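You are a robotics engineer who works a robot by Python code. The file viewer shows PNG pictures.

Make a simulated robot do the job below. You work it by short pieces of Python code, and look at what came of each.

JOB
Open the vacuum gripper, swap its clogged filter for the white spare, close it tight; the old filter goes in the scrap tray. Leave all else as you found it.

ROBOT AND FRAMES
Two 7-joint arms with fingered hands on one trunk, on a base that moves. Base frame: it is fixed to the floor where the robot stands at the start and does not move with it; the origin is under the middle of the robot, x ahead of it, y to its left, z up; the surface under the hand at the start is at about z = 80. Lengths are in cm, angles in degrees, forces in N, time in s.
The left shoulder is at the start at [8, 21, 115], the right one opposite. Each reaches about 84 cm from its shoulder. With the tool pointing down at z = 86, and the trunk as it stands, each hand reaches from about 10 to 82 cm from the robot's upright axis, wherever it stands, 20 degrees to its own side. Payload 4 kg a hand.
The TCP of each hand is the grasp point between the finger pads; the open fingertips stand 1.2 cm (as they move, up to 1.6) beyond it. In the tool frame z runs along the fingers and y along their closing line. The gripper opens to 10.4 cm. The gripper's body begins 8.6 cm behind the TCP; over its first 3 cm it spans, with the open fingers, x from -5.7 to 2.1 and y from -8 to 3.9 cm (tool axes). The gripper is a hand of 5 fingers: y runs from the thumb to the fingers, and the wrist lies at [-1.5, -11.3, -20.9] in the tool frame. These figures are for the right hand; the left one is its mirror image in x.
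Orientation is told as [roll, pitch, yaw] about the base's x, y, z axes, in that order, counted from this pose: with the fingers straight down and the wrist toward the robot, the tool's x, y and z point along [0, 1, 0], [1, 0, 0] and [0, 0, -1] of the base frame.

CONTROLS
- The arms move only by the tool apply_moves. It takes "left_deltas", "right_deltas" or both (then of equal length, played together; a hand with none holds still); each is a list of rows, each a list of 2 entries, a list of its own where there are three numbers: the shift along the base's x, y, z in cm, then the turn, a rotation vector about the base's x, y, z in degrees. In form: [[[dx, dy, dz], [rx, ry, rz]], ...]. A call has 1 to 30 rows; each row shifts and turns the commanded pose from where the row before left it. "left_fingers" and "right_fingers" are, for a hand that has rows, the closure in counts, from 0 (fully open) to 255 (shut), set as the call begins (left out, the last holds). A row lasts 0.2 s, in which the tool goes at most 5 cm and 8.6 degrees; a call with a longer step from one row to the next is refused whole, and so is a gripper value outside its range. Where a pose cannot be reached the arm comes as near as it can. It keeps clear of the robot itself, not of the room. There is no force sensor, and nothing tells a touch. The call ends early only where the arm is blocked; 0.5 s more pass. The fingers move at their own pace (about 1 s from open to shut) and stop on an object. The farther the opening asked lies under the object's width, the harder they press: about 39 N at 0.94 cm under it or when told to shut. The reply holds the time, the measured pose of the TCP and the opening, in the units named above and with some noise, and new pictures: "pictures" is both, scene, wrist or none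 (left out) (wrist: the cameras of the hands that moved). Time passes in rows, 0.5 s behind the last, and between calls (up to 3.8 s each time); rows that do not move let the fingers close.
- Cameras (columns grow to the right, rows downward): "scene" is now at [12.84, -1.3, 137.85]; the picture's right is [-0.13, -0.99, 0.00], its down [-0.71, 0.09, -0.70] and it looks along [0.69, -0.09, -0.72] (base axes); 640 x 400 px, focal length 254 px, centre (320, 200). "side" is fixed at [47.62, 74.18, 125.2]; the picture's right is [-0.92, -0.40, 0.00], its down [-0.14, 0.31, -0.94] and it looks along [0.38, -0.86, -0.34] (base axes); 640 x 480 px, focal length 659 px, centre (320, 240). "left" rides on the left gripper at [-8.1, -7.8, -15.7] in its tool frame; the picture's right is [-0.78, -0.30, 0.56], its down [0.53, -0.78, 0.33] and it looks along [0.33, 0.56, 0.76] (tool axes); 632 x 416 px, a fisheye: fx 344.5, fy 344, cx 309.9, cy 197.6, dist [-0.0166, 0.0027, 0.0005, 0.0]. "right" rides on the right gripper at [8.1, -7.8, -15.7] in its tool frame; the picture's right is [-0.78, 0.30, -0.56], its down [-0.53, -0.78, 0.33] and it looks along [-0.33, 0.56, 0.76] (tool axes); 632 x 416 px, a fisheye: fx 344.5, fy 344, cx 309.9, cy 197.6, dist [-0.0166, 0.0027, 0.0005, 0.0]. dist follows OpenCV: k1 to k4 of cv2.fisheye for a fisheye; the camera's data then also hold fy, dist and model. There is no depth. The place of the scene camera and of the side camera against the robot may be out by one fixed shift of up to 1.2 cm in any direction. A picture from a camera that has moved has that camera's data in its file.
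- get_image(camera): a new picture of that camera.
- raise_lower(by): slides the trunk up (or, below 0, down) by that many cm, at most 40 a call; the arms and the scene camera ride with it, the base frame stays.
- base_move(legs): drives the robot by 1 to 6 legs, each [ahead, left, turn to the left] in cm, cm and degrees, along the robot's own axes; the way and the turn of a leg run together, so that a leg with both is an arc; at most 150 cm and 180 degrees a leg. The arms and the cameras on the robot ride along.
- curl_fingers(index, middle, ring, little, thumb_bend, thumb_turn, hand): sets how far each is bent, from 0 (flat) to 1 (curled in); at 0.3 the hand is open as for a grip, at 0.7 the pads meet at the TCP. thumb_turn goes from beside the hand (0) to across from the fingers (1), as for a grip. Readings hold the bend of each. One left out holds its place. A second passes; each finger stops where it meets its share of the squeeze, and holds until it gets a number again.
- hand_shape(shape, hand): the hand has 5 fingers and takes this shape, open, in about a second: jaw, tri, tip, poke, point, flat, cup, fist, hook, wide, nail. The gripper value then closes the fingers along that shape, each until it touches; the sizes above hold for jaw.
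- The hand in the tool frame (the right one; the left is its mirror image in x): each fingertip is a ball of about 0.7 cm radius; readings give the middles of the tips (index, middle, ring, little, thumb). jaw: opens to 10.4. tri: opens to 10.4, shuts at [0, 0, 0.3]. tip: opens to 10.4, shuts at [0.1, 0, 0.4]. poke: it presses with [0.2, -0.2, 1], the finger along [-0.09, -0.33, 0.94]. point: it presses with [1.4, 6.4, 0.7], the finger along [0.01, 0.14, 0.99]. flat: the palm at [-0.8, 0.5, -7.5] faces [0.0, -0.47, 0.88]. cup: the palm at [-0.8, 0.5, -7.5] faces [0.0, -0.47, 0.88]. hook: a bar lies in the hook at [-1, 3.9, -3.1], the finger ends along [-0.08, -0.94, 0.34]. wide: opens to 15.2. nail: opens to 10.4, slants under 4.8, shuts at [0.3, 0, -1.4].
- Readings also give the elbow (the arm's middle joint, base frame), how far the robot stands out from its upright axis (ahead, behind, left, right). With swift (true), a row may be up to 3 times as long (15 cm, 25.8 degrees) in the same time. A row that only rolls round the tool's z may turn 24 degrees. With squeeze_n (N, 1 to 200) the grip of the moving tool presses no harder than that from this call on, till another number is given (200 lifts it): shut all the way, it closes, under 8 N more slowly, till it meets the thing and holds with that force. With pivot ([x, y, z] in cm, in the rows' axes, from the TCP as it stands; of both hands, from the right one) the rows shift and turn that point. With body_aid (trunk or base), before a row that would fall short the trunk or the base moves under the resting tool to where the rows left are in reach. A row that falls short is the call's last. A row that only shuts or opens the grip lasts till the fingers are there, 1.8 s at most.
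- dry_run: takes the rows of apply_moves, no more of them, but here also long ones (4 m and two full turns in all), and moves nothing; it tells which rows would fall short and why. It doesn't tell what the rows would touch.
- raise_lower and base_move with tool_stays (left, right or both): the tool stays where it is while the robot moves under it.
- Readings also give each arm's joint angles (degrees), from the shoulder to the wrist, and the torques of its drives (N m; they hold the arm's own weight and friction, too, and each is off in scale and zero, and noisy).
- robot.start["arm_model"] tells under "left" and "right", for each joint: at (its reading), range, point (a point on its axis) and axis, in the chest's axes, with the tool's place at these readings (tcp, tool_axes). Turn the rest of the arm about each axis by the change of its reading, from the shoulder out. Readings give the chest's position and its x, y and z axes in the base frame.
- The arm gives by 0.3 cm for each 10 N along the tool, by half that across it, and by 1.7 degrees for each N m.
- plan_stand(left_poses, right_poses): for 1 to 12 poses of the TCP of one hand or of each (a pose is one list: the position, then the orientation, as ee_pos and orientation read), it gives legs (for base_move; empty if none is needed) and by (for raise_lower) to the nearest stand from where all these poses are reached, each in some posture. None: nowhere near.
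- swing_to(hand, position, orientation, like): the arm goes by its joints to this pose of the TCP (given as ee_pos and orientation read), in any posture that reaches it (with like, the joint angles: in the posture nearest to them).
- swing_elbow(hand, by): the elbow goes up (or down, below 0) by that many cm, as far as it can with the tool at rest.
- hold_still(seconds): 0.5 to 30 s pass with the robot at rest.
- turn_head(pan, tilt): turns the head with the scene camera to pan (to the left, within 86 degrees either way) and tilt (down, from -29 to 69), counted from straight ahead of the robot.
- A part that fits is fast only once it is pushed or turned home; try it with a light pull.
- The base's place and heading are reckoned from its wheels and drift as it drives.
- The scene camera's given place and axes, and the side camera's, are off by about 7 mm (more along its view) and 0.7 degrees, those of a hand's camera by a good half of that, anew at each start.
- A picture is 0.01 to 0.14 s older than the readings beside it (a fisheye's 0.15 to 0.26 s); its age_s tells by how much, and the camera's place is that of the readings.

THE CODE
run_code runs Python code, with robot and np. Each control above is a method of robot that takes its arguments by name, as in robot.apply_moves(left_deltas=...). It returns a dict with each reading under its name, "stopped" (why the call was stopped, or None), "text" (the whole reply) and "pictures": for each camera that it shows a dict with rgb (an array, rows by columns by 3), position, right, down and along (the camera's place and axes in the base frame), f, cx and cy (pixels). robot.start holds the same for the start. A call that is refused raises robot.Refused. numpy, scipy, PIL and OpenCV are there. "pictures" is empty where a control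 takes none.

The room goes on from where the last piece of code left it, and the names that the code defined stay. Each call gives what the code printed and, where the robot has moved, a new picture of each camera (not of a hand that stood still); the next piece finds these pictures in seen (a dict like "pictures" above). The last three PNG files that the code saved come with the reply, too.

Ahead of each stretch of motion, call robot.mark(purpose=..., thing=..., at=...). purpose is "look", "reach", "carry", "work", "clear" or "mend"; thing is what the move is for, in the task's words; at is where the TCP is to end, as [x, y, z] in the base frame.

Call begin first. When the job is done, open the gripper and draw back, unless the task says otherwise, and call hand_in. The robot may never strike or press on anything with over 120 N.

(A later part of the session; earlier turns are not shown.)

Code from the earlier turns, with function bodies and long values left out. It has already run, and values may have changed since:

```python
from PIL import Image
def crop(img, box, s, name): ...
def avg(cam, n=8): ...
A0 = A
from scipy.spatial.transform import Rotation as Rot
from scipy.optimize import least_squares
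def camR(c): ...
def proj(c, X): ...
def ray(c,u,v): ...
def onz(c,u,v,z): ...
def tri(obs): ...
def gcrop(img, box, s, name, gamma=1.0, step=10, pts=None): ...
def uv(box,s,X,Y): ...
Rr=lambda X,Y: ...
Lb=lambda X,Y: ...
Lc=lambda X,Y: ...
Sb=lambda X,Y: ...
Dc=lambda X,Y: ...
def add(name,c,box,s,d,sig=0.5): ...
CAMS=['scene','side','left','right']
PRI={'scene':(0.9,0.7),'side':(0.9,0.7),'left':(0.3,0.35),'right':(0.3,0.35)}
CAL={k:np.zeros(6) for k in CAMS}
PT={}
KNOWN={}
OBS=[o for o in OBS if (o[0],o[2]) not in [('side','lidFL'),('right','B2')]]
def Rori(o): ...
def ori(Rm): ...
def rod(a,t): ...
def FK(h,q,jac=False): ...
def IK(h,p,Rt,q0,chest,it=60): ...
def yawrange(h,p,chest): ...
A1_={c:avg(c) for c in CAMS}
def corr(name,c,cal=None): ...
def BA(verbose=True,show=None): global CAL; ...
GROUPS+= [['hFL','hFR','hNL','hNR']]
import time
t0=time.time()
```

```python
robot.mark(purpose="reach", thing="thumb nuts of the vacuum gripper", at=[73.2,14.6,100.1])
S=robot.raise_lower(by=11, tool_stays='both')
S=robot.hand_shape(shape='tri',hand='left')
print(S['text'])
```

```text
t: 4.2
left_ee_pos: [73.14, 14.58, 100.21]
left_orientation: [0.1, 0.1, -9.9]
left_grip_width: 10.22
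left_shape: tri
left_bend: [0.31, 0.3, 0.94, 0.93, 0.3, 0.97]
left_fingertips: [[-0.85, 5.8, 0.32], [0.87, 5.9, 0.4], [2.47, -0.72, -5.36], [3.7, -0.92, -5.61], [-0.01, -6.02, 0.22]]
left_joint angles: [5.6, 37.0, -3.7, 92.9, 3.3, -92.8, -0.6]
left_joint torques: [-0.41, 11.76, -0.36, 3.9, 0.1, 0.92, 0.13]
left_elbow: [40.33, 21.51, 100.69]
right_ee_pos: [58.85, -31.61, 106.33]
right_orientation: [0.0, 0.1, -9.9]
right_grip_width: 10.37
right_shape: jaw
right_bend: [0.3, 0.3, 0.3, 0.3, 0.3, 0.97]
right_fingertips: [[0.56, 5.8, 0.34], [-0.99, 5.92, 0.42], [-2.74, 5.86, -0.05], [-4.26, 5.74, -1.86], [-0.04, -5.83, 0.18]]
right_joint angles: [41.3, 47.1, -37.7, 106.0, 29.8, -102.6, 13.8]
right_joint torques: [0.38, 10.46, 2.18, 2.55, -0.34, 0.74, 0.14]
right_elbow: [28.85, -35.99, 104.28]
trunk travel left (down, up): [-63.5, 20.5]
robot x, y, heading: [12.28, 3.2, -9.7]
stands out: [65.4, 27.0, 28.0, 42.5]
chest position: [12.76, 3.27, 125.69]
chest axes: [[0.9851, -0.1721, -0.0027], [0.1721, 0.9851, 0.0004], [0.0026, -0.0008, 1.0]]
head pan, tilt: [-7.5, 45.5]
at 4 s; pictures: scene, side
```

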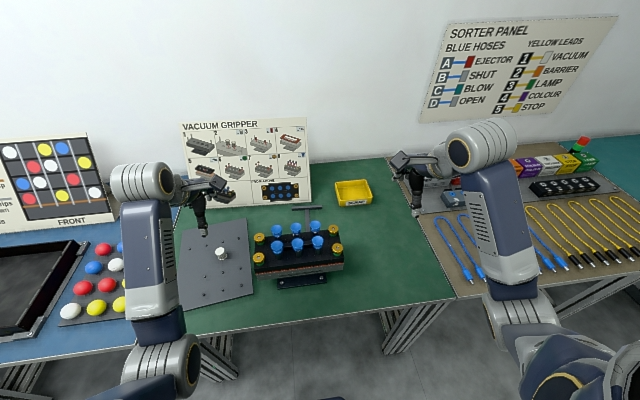

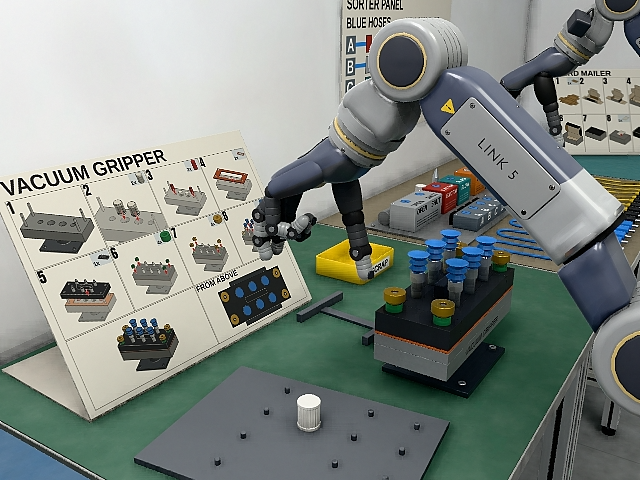

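```python
S=robot.hand_shape(shape='tri',hand='right')
print(S['text'])
A2_={c:avg(c) for c in CAMS}
gcrop(A2_['side']['rgb'], (220,150,530,410), 5, 'a.png', gamma=0.7, pts=proj(corr('side',A2_['side']),list(PT.values())))
gcrop(A2_['left']['rgb'], (270,20,632,416), 3.5, 'b.png', gamma=0.7)
gcrop(A2_['right']['rgb'], (0,0,320,280), 4, 'c.png', gamma=0.7)
```

```text
t: 5.1
left_ee_pos: [73.14, 14.58, 100.21]
left_orientation: [0.0, 0.1, -9.9]
left_grip_width: 10.22
left_shape: tri
left_bend: [0.31, 0.3, 0.95, 0.96, 0.3, 0.97]
left_fingertips: [[-0.85, 5.8, 0.32], [0.87, 5.9, 0.4], [2.51, -0.85, -5.51], [3.74, -0.79, -6.23], [-0.01, -6.02, 0.22]]
left_joint angles: [5.6, 37.0, -3.7, 92.8, 3.3, -92.8, -0.6]
left_joint torques: [-0.5, 11.48, -0.43, 3.99, 0.08, 0.94, 0.14]
left_elbow: [40.33, 21.51, 100.69]
right_ee_pos: [58.85, -31.61, 106.34]
right_orientation: [0.0, 0.1, -9.9]
right_grip_width: 10.19
right_shape: tri
right_bend: [0.31, 0.3, 0.94, 0.93, 0.3, 0.97]
right_fingertips: [[0.87, 5.79, 0.32], [-0.9, 5.85, 0.35], [-2.55, -0.65, -5.29], [-3.66, -0.9, -5.53], [0.03, -5.91, 0.19]]
right_joint angles: [41.3, 47.1, -37.7, 106.0, 29.8, -102.6, 13.9]
right_joint torques: [0.45, 10.25, 2.0, 2.65, -0.32, 0.74, 0.13]
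right_elbow: [28.85, -35.99, 104.28]
trunk travel left (down, up): [-63.5, 20.5]
robot x, y, heading: [12.28, 3.2, -9.7]
stands out: [65.4, 27.0, 28.0, 42.5]
chest position: [12.76, 3.27, 125.69]
chest axes: [[0.9851, -0.1721, -0.0027], [0.1721, 0.9851, 0.0004], [0.0026, -0.0008, 1.0]]
head pan, tilt: [-7.5, 45.5]
at 5 s; pictures: scene, side, a.png, b.png, c.png
```

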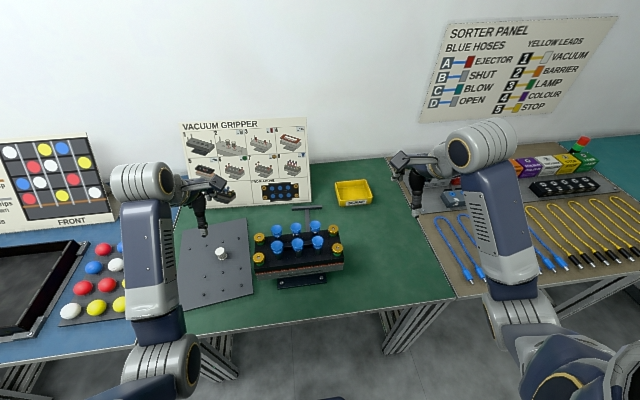

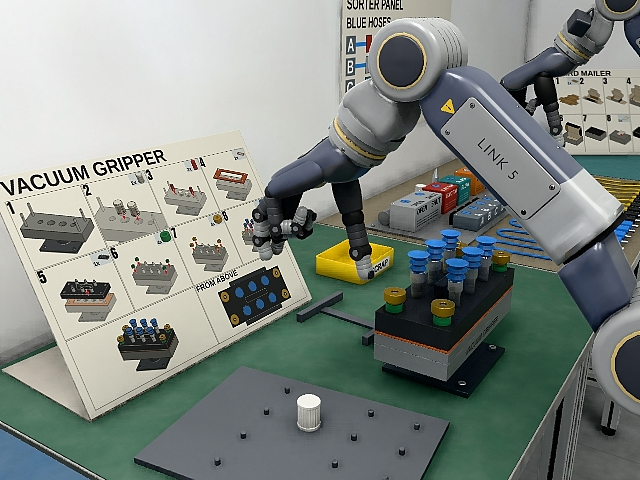

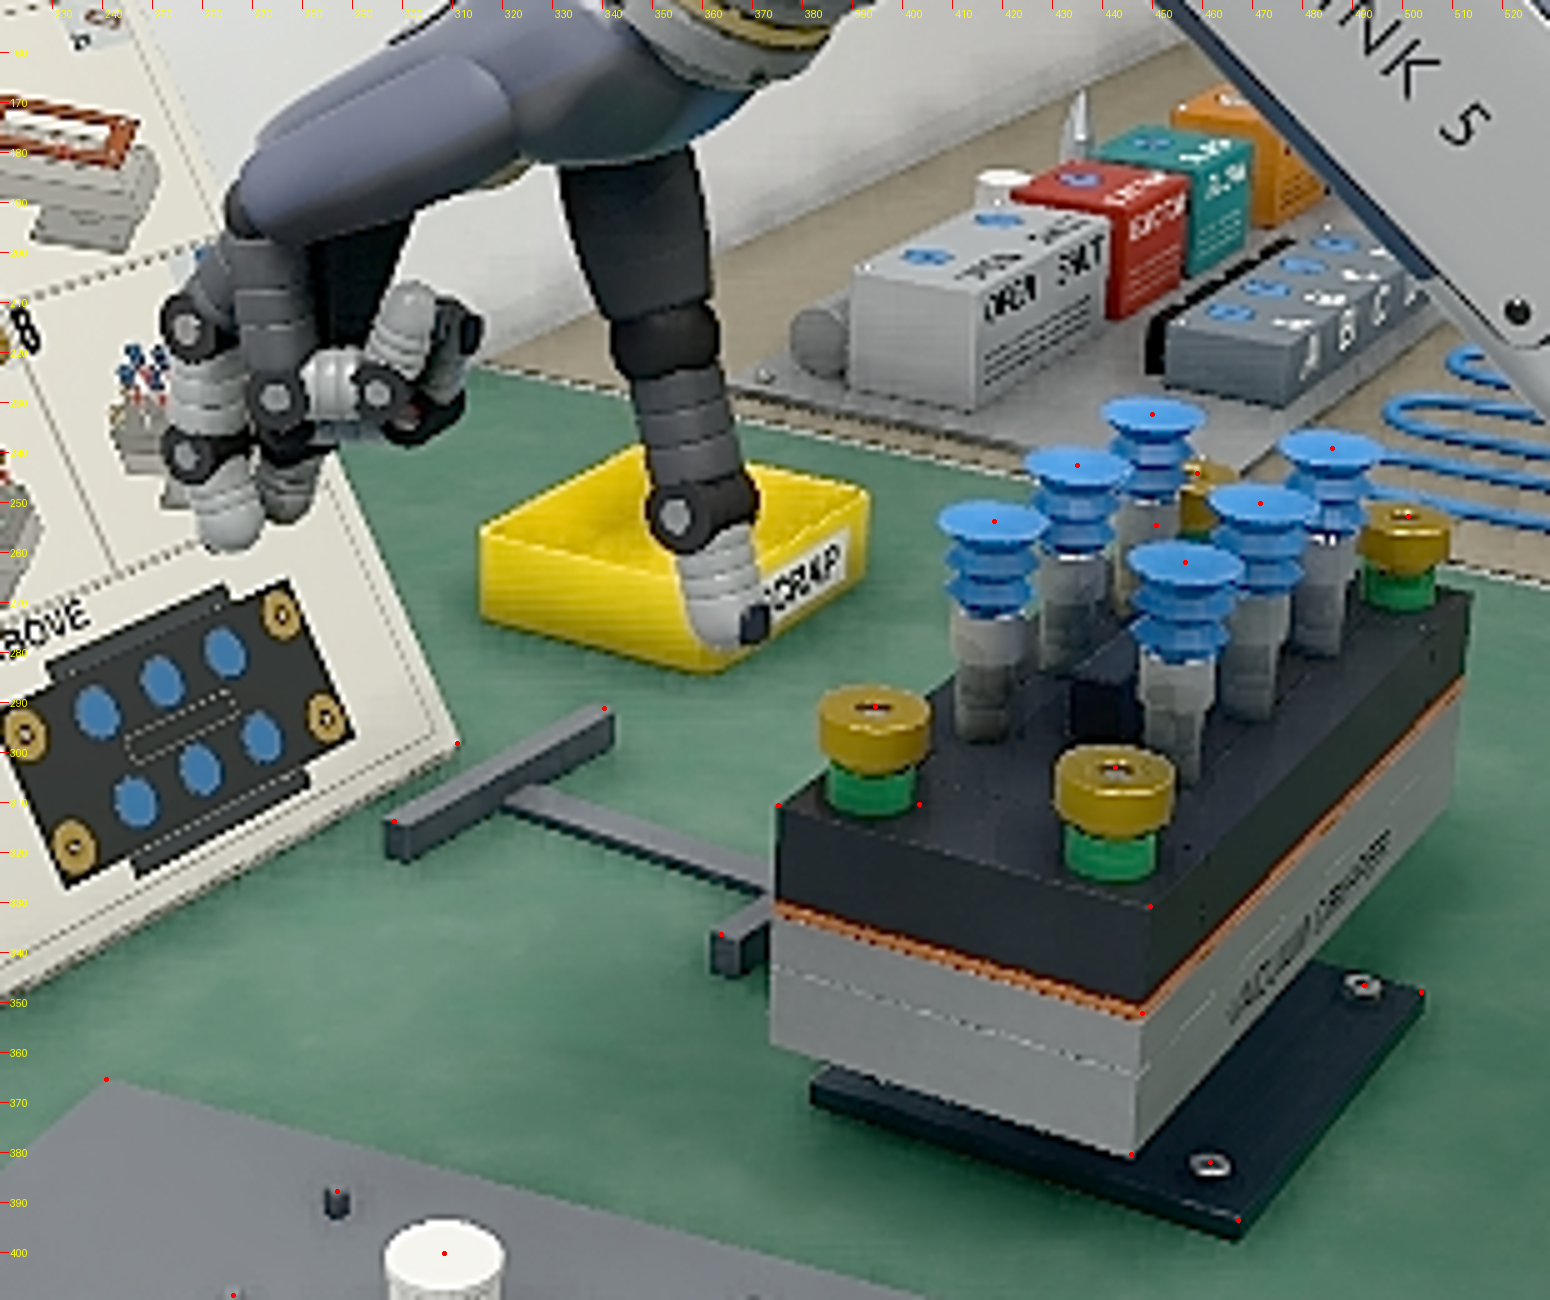

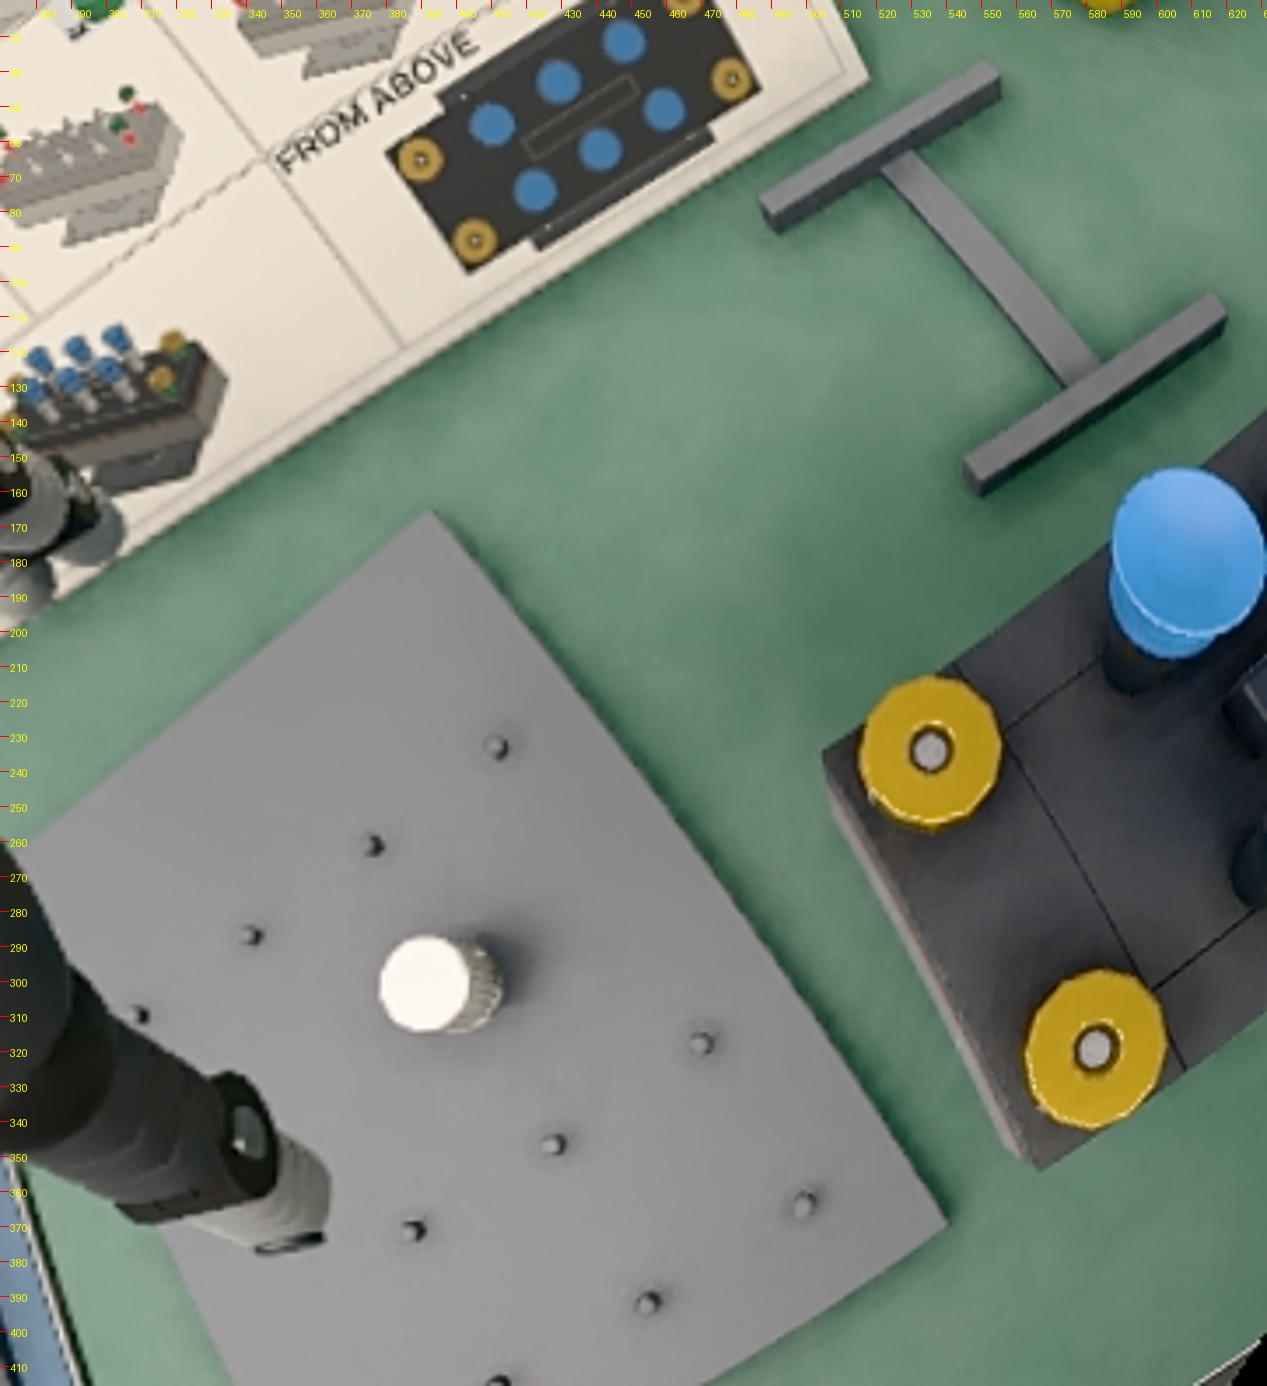

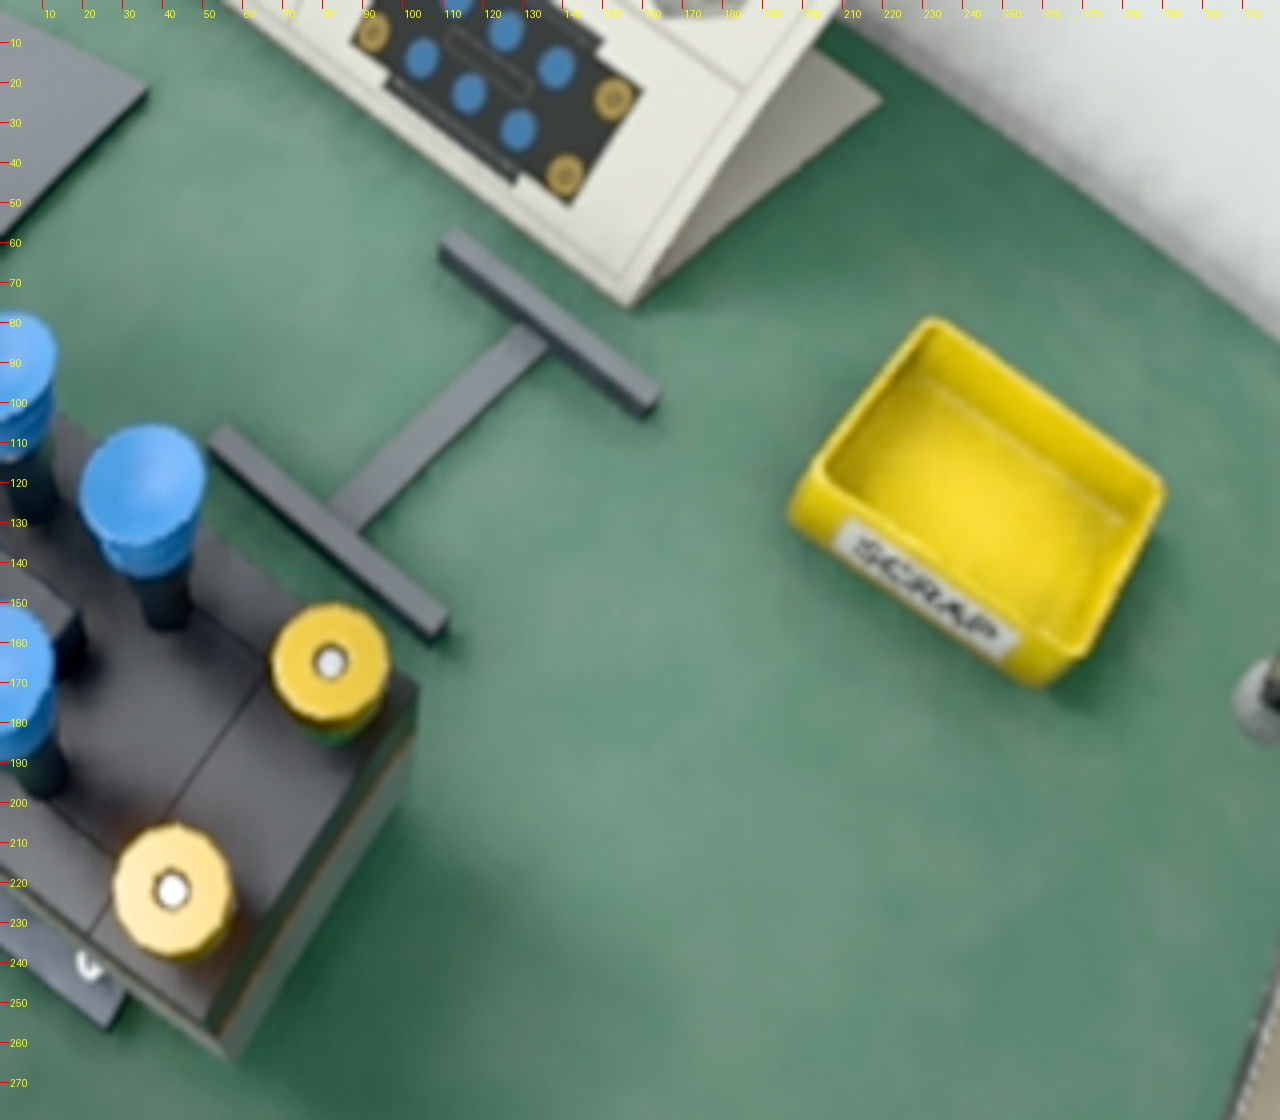

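```python
OBS=[o for o in OBS if o[1].get('ep0') or o[0]=='side']
add('left',A2_['left'],(270,20),3.5,dict(A1=(495,747),A2=(370,845),A3=(248,935),B1=(701,1043),B2=(551,1145),B3=(409,1231),C1=(803,1205),C2=(647,1304),plFR=(430,508),plNR=(949,1222),filt=(424,984),nFL=(931,750),nNL=(1096,1048),cFL=(1188,551),lidFL=(822,752),lidNL=(1040,1171),bdR=(869,78),hFL=(764,204),hFR=(990,70),hNL=(971,465),hNR=(1218,302)))
add('right',A2_['right'],(0,0),4,dict(nFR=(330,662),nNR=(173,890),cFR=(144,483),plFR=(149,87),bdR=(629,307),hFL=(451,235),hFR=(653,398),hNL=(217,431),hNR=(440,621),ftNR=(108,1025),lidFR=(421,686)))
add('side',A2_['side'],(220,150),5,dict(nNR=(1405,517),cNR=(1331,448),lidNR=(1473,594)))
add('right',dict(A0['right'],ep0=True),(0,0),4,dict(lidNR=(578,783)),1.0)
add('right',A2_['right'],(0,0),4,dict(lidNR=(205,1018)),1.0)
GROUPS[5].append('lidNR')
def tips(S,h):
    return np.array(S[h+'_ee_pos'])+np.array(S[h+'_fingertips'])@Rori(S[h+'_orientation']).T
BA(show=['nFL','nNL','nFR','nNR','plNR','A1','lidNL','lidNR','lidFL','lidFR','filt'])
gcrop(A2_['side']['rgb'], (230,180,400,300), 8, 'a.png', gamma=0.7, pts=proj(corr('side',A2_['side']),tips(S,'left')))
gcrop(A2_['scene']['rgb'], (170,170,440,315), 5.5, 'b.png', gamma=0.7, pts=proj(corr('scene',A2_['scene']),list(PT.values())+list(tips(S,'left'))+list(tips(S,'right'))))
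im1=gcrop(A2_['left']['rgb'], (220,130,400,400), 4, None, gamma=0.7, pts=proj(corr('left',A2_['left']),tips(S,'left')))
im2=gcrop(A2_['right']['rgb'], (220,130,400,400), 4, None, gamma=0.7, pts=proj(corr('right',A2_['right']),tips(S,'right')))
def hcat(ims,name):
    W=sum(i.width for i in ims); H=max(i.height for i in ims); o=Image.new('RGB',(W,H)); x=0
    for i in ims: o.paste(i,(x,0)); x+=i.width
    o.save(name)
hcat([im1,im2],'c.png')
```

```text
scene [-0.14 -0.15  0.07  0.63  0.1  -0.43] [0.33 0.32 0.42 0.2  0.24 0.2 ]
side [ 0.62 -0.01  0.62 -0.48 -0.35  0.15] [0.48 0.36 0.62 0.13 0.23 0.12]
left [ 0.13  0.19  0.64 -0.18  0.11 -0.07] [0.23 0.24 0.32 0.16 0.15 0.19]
right [ 0.38 -0.07 -0.47 -0.24 -0.37  0.26] [0.29 0.23 0.3  0.17 0.18 0.19]
drift [ 0.06 -0.09  0.24]
nFL [67.67  3.81 93.51] [0.28 0.25 0.39]
nNL [61.6   4.84 93.51] [0.26 0.25 0.39]
nFR [ 64.27 -15.83  93.51] [0.27 0.27 0.39]
nNR [ 58.2  -14.81  93.5 ] [0.25 0.27 0.39]
plNR [59.07  8.86 81.04] [0.26 0.27 0.48]
A1 [78.5  11.06 81.62] [0.35 0.28 0.48]
lidNL [60.2   6.64 91.1 ] [0.26 0.25 0.41]
lidNR [ 56.35 -16.04  91.09] [0.25 0.28 0.41]
lidFL [69.58  5.05 91.09] [0.29 0.25 0.41]
lidFR [ 65.72 -17.64  91.1 ] [0.28 0.28 0.41]
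filt [73.25 16.27 84.35] [0.32 0.3  0.46]
big [('right', 'hFL', array([ 1.3, -0.9]))] cost 44.7 153
at 5 s; pictures: a.png, b.png, c.png
```

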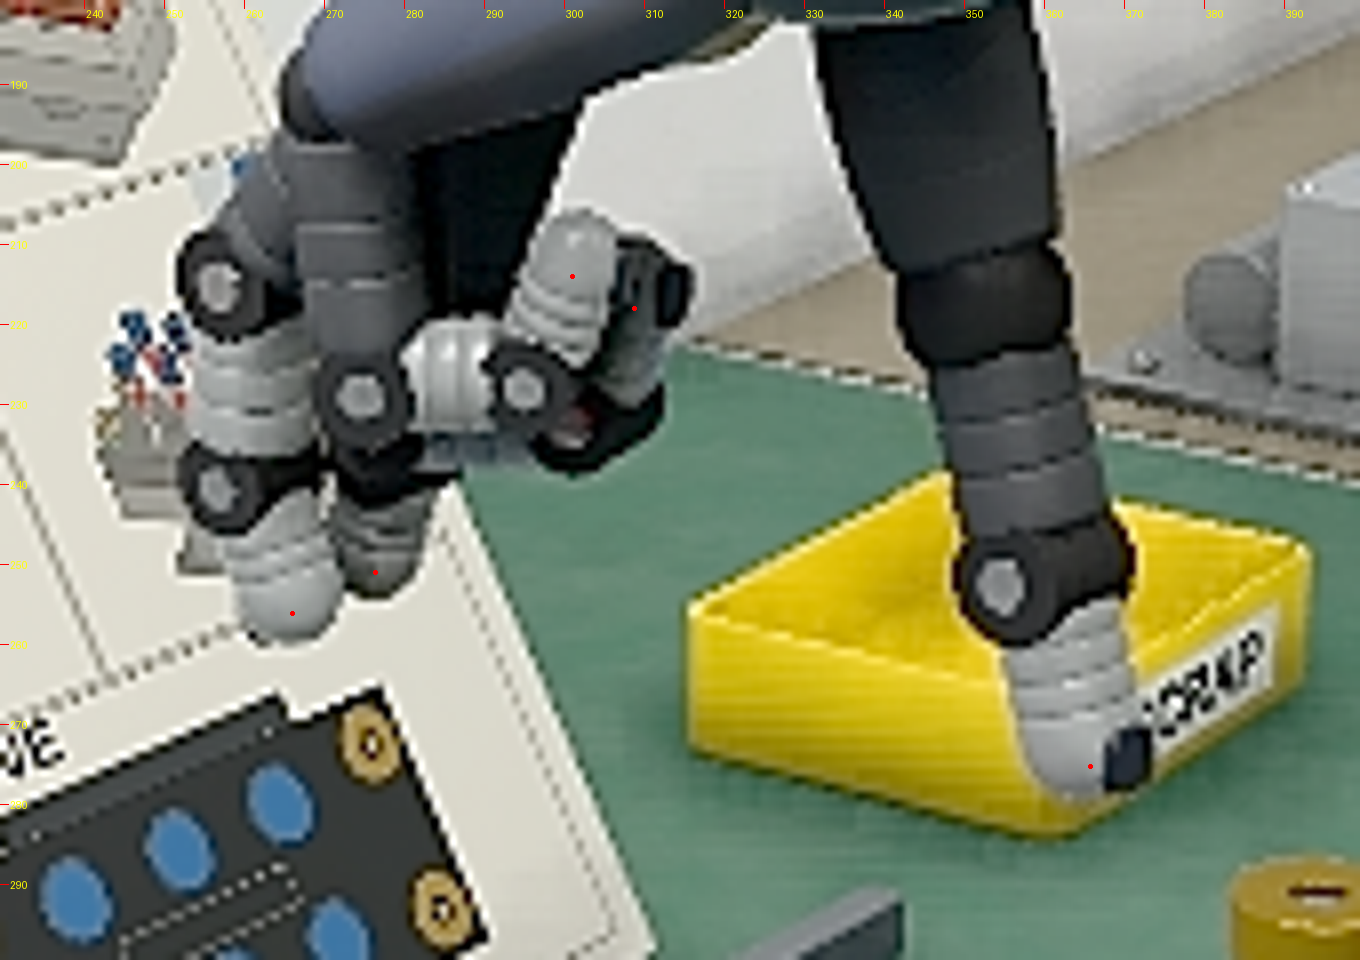

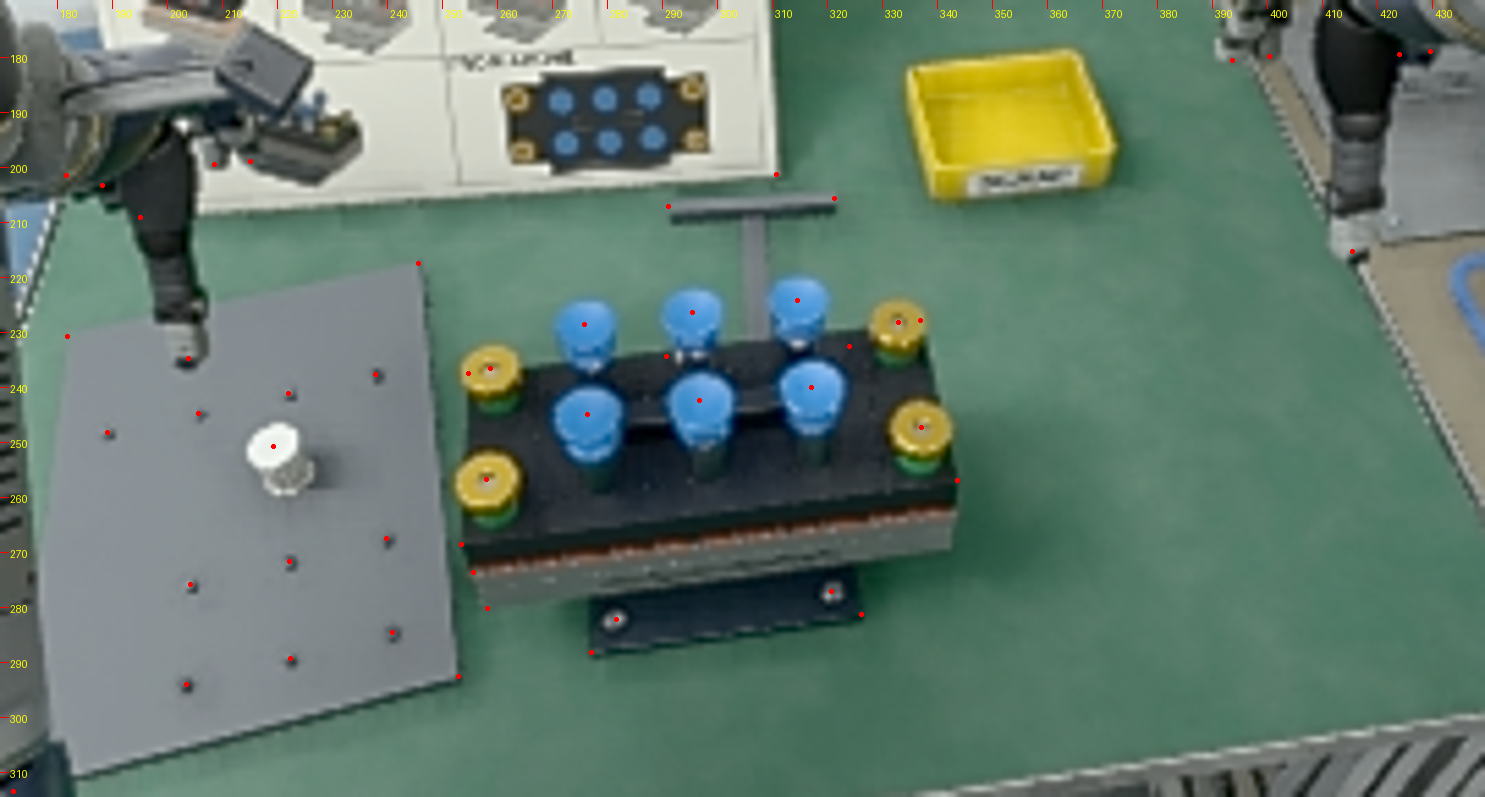

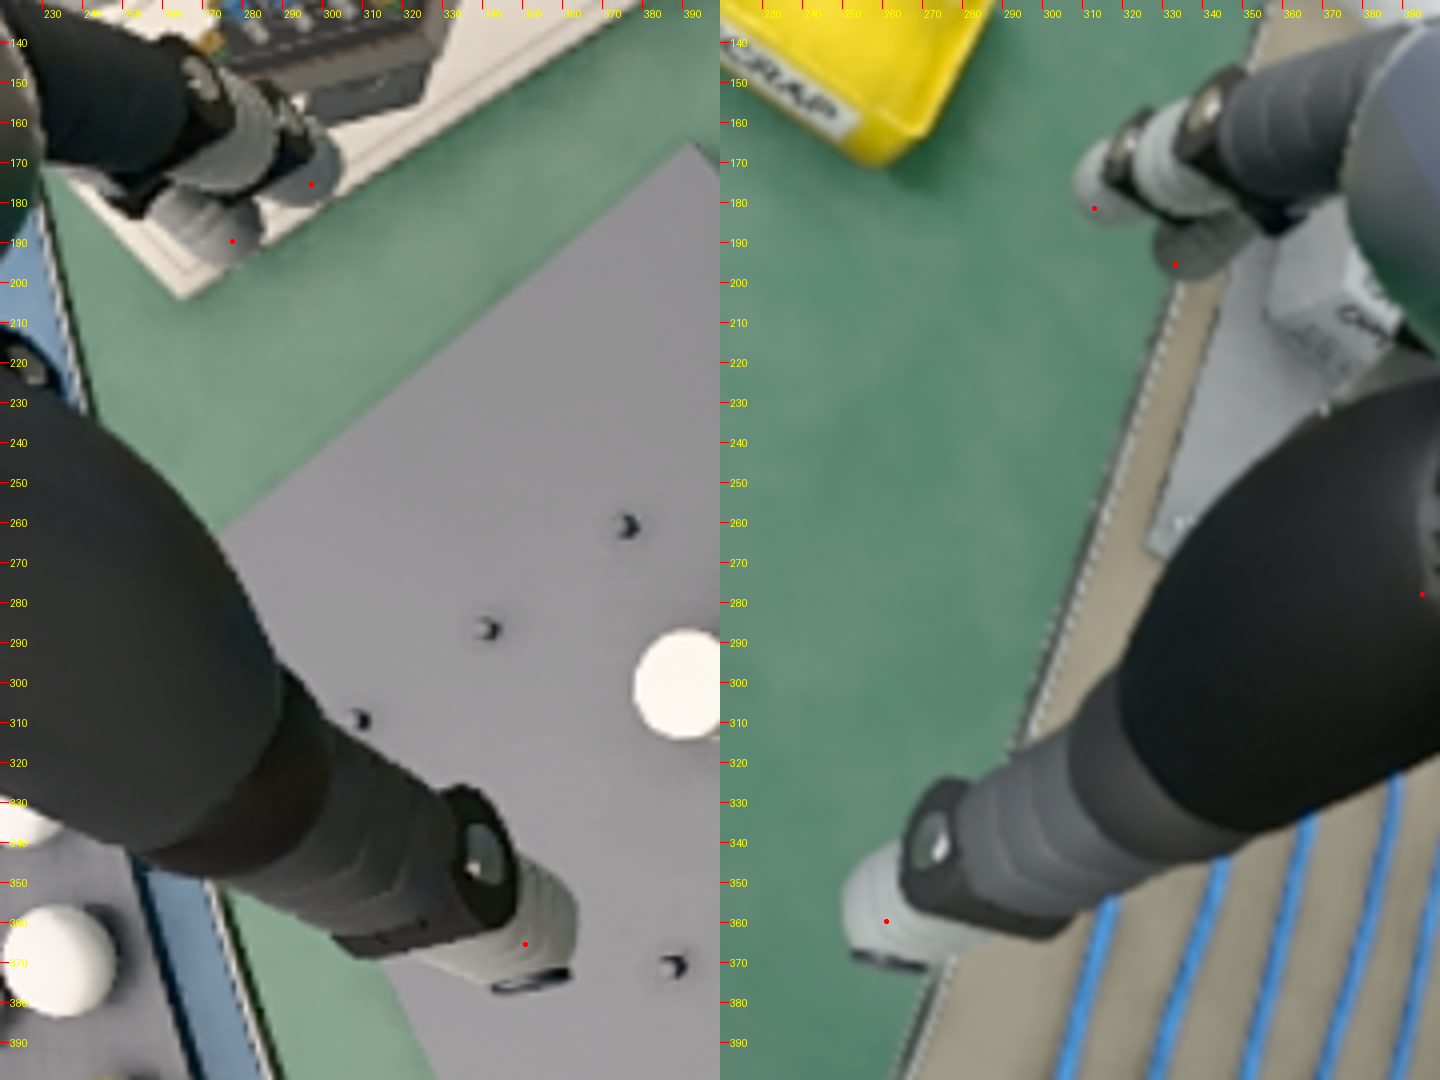

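```python
tl,tr=tips(S,'left'),tips(S,'right')
KNOWN.update(Li=(tl[0],0.07),Lm=(tl[1],0.07),Lt=(tl[4],0.07),Ri=(tr[0],0.07),Rm=(tr[1],0.07),Rt=(tr[4],0.07))
add('side',A2_['side'],(230,180),8,dict(Lm=(288,588),Li=(375,552),Lt=(1078,745)),0.8)
add('left',A2_['left'],(220,130),4,dict(Li=(304,166),Lm=(223,222),Lt=(522,925)),1.5)
add('right',A2_['right'],(220,130),4,dict(Ri=(1114-720,183),Rm=(1194-720,240),Rt=(897-720,905)),1.5)
add('scene',A2_['scene'],(170,170),5.5,dict(nFL=(492,370),nNL=(488,480),nFR=(898,323),nNR=(921,427),filt=(274,446),boltL=(616,619),boltR=(833,592),plNR=(460,678),plFR=(419,264),bdR=(777,175),Lt=(187,352),Rt=(1353,246)),0.6)
BA(show=['nFL','nNL','nFR','nNR','plNR','A1','lidNL','lidNR','lidFL','lidFR','filt','cNL'])
CMD={h:[np.array(S[h+'_ee_pos'],float),Rori([0,0,-9.9])] for h in ('left','right')}
def Ry(y): return Rori([0,0,y])
def plan(h,wps,v=4.0,w=8.0,start=None):
    """wps: list of (pos,R[,n]); returns absolute poses, one per row"""
    p,Rm=start or CMD[h]; out=[]
    for wp in wps:
        p2,R2=np.array(wp[0],float),wp[1]
        rv=Rot.from_matrix(R2@Rm.T).as_rotvec()
        n=wp[2] if len(wp)>2 else max(1,int(np.ceil(max(np.linalg.norm(p2-p)/v,np.degrees(np.linalg.norm(rv))/w)-1e-6)))
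        for i in range(1,n+1): out.append((p+(p2-p)*i/n,Rot.from_rotvec(rv*i/n).as_matrix()@Rm))
        p,Rm=p2,R2
    return out
def rows_of(h,poses):
    p,Rm=CMD[h]; rows=[]
    for p2,R2 in poses:
        rows.append([np.round(p2-p,4).tolist(),np.round(np.degrees(Rot.from_matrix(R2@Rm.T).as_rotvec()),4).tolist()]); p,Rm=p2,R2
    return rows
LOG=[]
def go(left=None,right=None,lf=None,rf=None,dry=False,quiet=False,**kw):
    global S
    n=max(len(left or []),len(right or [])); a={}
    ps={}
    for h,ps_ in (('left',left),('right',right)):
        if ps_: 
            ps[h]=list(ps_)+[ps_[-1]]*(n-len(ps_)); a[h+'_deltas']=rows_of(h,ps[h])
    if dry:
        r=robot.dry_run(**a); print(r['text']); return r
    if lf is not None: a['left_fingers']=int(lf)
    if rf is not None: a['right_fingers']=int(rf)
    S=robot.apply_moves(**a,**kw); LOG.append({k:v for k,v in S.items() if k not in('pictures','text')})
    for h in ps: CMD[h]=[ps[h][-1][0].copy(),ps[h][-1][1].copy()]
    if S['stopped']: print('STOPPED',S['stopped']); print(S['text'])
    if not quiet: st(*ps.keys())
    return S
def st(*hs):
    for h in hs or ('left','right'):
        e=np.array(S[h+'_ee_pos'])-CMD[h][0]; er=np.degrees(Rot.from_matrix(Rori(S[h+'_orientation'])@CMD[h][1].T).as_rotvec())
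        print(f"t={S['t']} {h[0]} pos",S[h+'_ee_pos'],'ori',S[h+'_orientation'],'err',np.round(e,2),np.round(er,1),'w',S[h+'_grip_width'],'\n     tq',S[h+'_joint torques'],'q',S[h+'_joint angles'],'elb',S[h+'_elbow'])
def cnt(w): return int(round(255*(1-w/10.4)))
TH=-9.75
Z=np.array([0,0,1.])
L=plan('left',[(np.r_[PT['nNL'][:2],99.0],Ry(TH-30),7)])
Rr_=plan('right',[(np.r_[PT['nNR'][:2],99.0],Ry(TH-55),7)])
L2=plan('left',[(np.r_[PT['nNL'][:2],93.0],Ry(TH-30),2),(np.r_[PT['nNL'][:2],93.0],Ry(TH+58),5)],start=L[-1])
R2=plan('right',[(np.r_[PT['nNR'][:2],93.0],Ry(TH-55),2),(np.r_[PT['nNR'][:2],93.0],Ry(TH+33),5)],start=Rr_[-1])
go(L+L2,Rr_+R2,dry=True)
```

```text
scene [-0.11  0.09 -0.03  0.71  0.14 -0.53] [0.24 0.21 0.17 0.17 0.19 0.13]
side [ 0.59  0.21  0.36 -0.44 -0.46  0.14] [0.2  0.16 0.21 0.12 0.15 0.09]
left [ 0.21  0.46  0.69 -0.17  0.1  -0.18] [0.08 0.07 0.08 0.12 0.14 0.12]
right [ 0.19  0.24 -0.45 -0.21 -0.29  0.14] [0.09 0.09 0.12 0.14 0.15 0.1 ]
drift [ 0.05 -0.03  0.25]
nFL [67.46  3.94 93.25] [0.06 0.06 0.08]
nNL [61.38  4.98 93.25] [0.06 0.06 0.08]
nFR [ 64.01 -15.75  93.24] [0.08 0.07 0.08]
nNR [ 57.93 -14.72  93.24] [0.07 0.07 0.08]
plNR [58.84  9.03 80.75] [0.07 0.07 0.1 ]
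A1 [78.32 11.21 81.33] [0.09 0.08 0.09]
lidNL [59.98  6.79 90.84] [0.06 0.07 0.08]
lidNR [ 56.08 -15.95  90.82] [0.08 0.1  0.09]
lidFL [69.38  5.19 90.83] [0.07 0.06 0.08]
lidFR [ 65.45 -17.57  90.83] [0.08 0.07 0.09]
filt [73.07 16.44 84.07] [0.08 0.08 0.1 ]
cNL [ 6.112e+01 -2.000e-02  9.655e+01] [0.07 0.07 0.07]
big [('right', 'hFL', array([ 1.3, -0.9]))] cost 50.4 174
every row is in reach
left fingertips at the last pose, as now bent (base frame): [[65.6, 8.9, 92.8], [64.4, 10.1, 92.7], [58.8, 6.1, 98.6], [57.9, 6.9, 99.3], [57.2, 0.6, 92.9]]
right fingertips at the last pose, as now bent (base frame): [[63.0, -11.5, 92.9], [63.7, -13.0, 92.8], [58.3, -17.1, 98.5], [58.6, -18.3, 98.8], [52.4, -16.9, 93.0]]
at 5 s; pictures: scene, side
```

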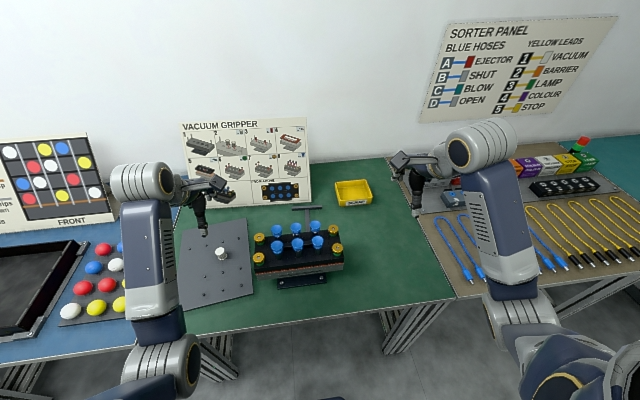

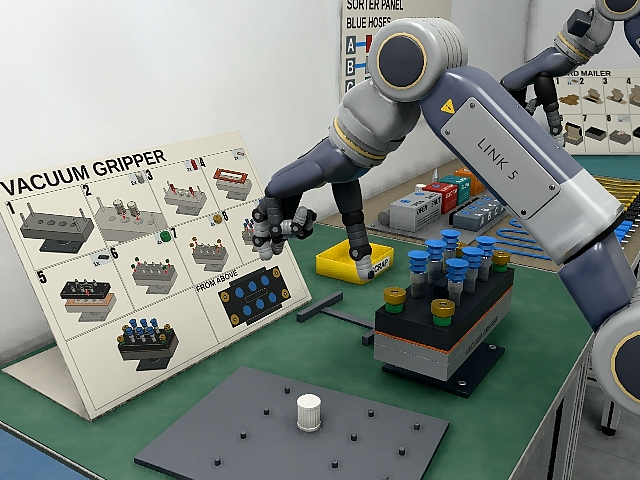

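```python
robot.mark(purpose="reach", thing="the two near thumb nuts", at=[61.4,5.0,98.5])
L=plan('left',[(np.r_[PT['nNL'][:2],98.5],Ry(TH-30),7)])
Rr_=plan('right',[(np.r_[PT['nNR'][:2],98.5],Ry(TH-55),7)])
go(L,Rr_,lf=cnt(3.6),rf=cnt(3.6))
print(S['text'])
```

```text
t=7.9 l pos [61.16, 5.08, 98.62] ori [0.2, 0.1, -39.6] err [-0.22  0.1   0.12] [ 0.2 -0.1  0.1] w 3.45 
     tq [-0.36, 8.31, -0.05, 3.69, 0.29, 0.86, 0.07] q [0.0, 23.8, -9.2, 109.7, 15.6, -97.4, -13.2] elb [34.06, 20.98, 98.09]
t=7.9 r pos [57.86, -14.42, 98.72] ori [0.0, 0.2, -64.6] err [-0.07  0.3   0.22] [0.2 0.1 0.1] w 3.46 
     tq [0.42, 9.71, -0.55, 3.72, -0.92, 0.41, 0.1] q [-36.6, 33.5, 6.6, 94.4, -45.8, -115.4, 60.6] elb [29.64, -11.89, 99.79]
t: 7.9
left_ee_pos: [61.16, 5.08, 98.62]
left_orientation: [0.2, 0.1, -39.6]
left_grip_width: 3.45
left_shape: tri
left_bend: [0.56, 0.57, 0.95, 0.96, 0.57, 1.0]
left_fingertips: [[-0.77, 2.51, 0.35], [0.89, 2.43, 0.36], [2.42, -0.7, -5.43], [3.54, -0.82, -6.21], [0.07, -2.62, 0.35]]
left_joint angles: [0.0, 23.8, -9.2, 109.7, 15.6, -97.4, -13.2]
left_joint torques: [-0.36, 8.31, -0.05, 3.69, 0.29, 0.86, 0.07]
left_elbow: [34.06, 20.98, 98.09]
right_ee_pos: [57.86, -14.42, 98.72]
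right_orientation: [0.0, 0.2, -64.6]
right_grip_width: 3.46
right_shape: tri
right_bend: [0.56, 0.56, 0.95, 0.96, 0.57, 1.0]
right_fingertips: [[0.76, 2.52, 0.38], [-0.91, 2.45, 0.46], [-2.47, -0.73, -5.52], [-3.59, -0.85, -6.12], [0.06, -2.59, 0.32]]
right_joint angles: [-36.6, 33.5, 6.6, 94.4, -45.8, -115.4, 60.6]
right_joint torques: [0.42, 9.71, -0.55, 3.72, -0.92, 0.41, 0.1]
right_elbow: [29.64, -11.89, 99.79]
left joints allow a turn about the tool's z of: [190.0, -60.0]
right joints allow a turn about the tool's z of: [130.0, -270.0]
trunk travel left (down, up): [-63.5, 20.5]
robot x, y, heading: [12.28, 3.2, -9.7]
stands out: [53.9, 27.0, 27.5, 30.0]
chest position: [12.68, 3.39, 125.98]
chest axes: [[0.9851, -0.172, -0.0023], [0.172, 0.9851, -0.0003], [0.0023, -0.0001, 1.0]]
head pan, tilt: [-7.5, 45.5]
at 8 s; pictures: scene, right, left, side
```

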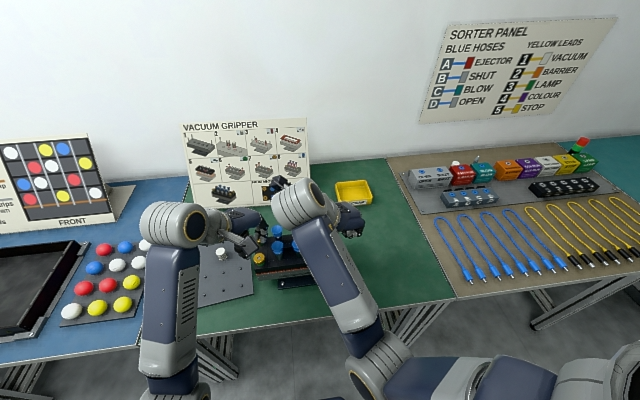

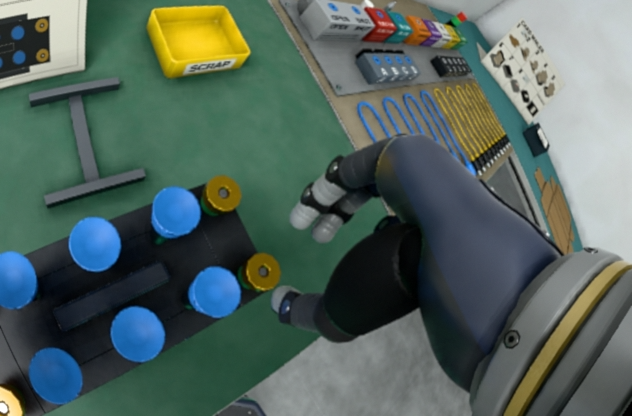

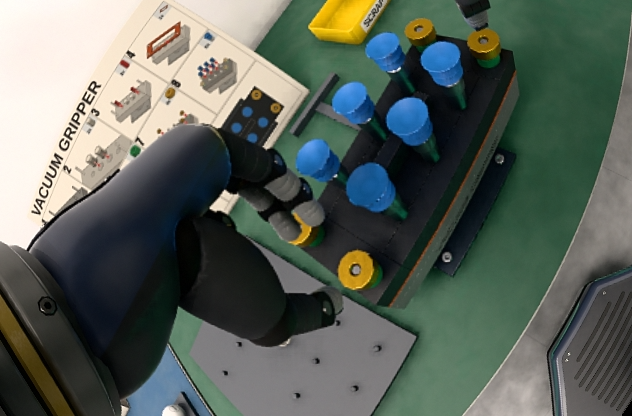

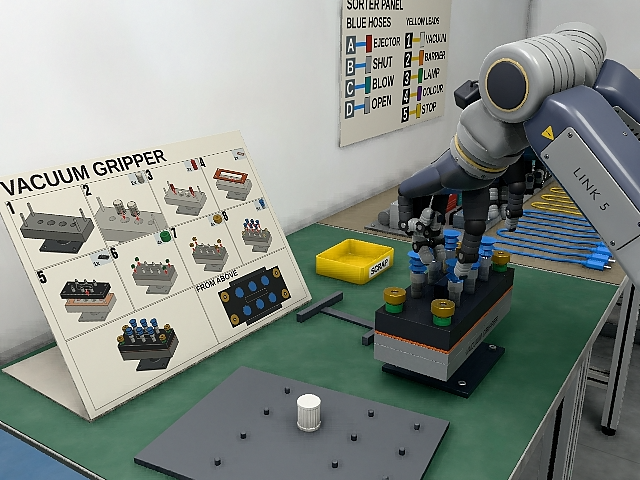

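```python
S=robot.hold_still(seconds=0.5); st()
A3_={c:avg(c,6) for c in CAMS}
for k in ('left','right'): print(A3_[k]['position'],seen[k]['position'],A3_[k]['age_s'])
allp=lambda: [v for k,v in PT.items() if k not in KNOWN]
gcrop(A3_['left']['rgb'], (260,0,540,330), 4.5, 'a.png', gamma=0.7, pts=proj(corr('left',A3_['left']),allp()))
gcrop(A3_['right']['rgb'], (0,60,360,416), 4, 'b.png', gamma=0.7, pts=proj(corr('right',A3_['right']),allp()))
gcrop(A3_['side']['rgb'], (370,150,550,340), 7, 'c.png', gamma=0.7, pts=proj(corr('side',A3_['side']),np.r_[tips(S,'left'),tips(S,'right')]))
```

```text
t=8.4 l pos [61.16, 5.09, 98.61] ori [0.2, 0.2, -39.6] err [-0.22  0.11  0.11] [0.3 0.  0.1] w 3.45 
     tq [-0.56, 8.64, -0.21, 3.81, 0.26, 0.87, 0.12] q [0.0, 23.8, -9.2, 109.7, 15.6, -97.4, -13.2] elb [34.21, 21.13, 97.74]
t=8.4 r pos [57.87, -14.46, 98.71] ori [0.0, 0.2, -64.6] err [-0.06  0.26  0.21] [0.2 0.1 0.1] w 3.46 
     tq [0.52, 9.86, -0.9, 3.62, -0.86, 0.32, 0.12] q [-36.5, 33.5, 6.5, 94.3, -45.9, -115.3, 60.7] elb [29.64, -11.89, 99.79]
[ 50.05   3.74 114.54] [ 50.04   3.74 114.55] 0.211
[ 61.95  -3.92 114.26] [ 61.92  -3.89 114.28] 0.239
at 8 s; pictures: scene, side, a.png, b.png, c.png
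```

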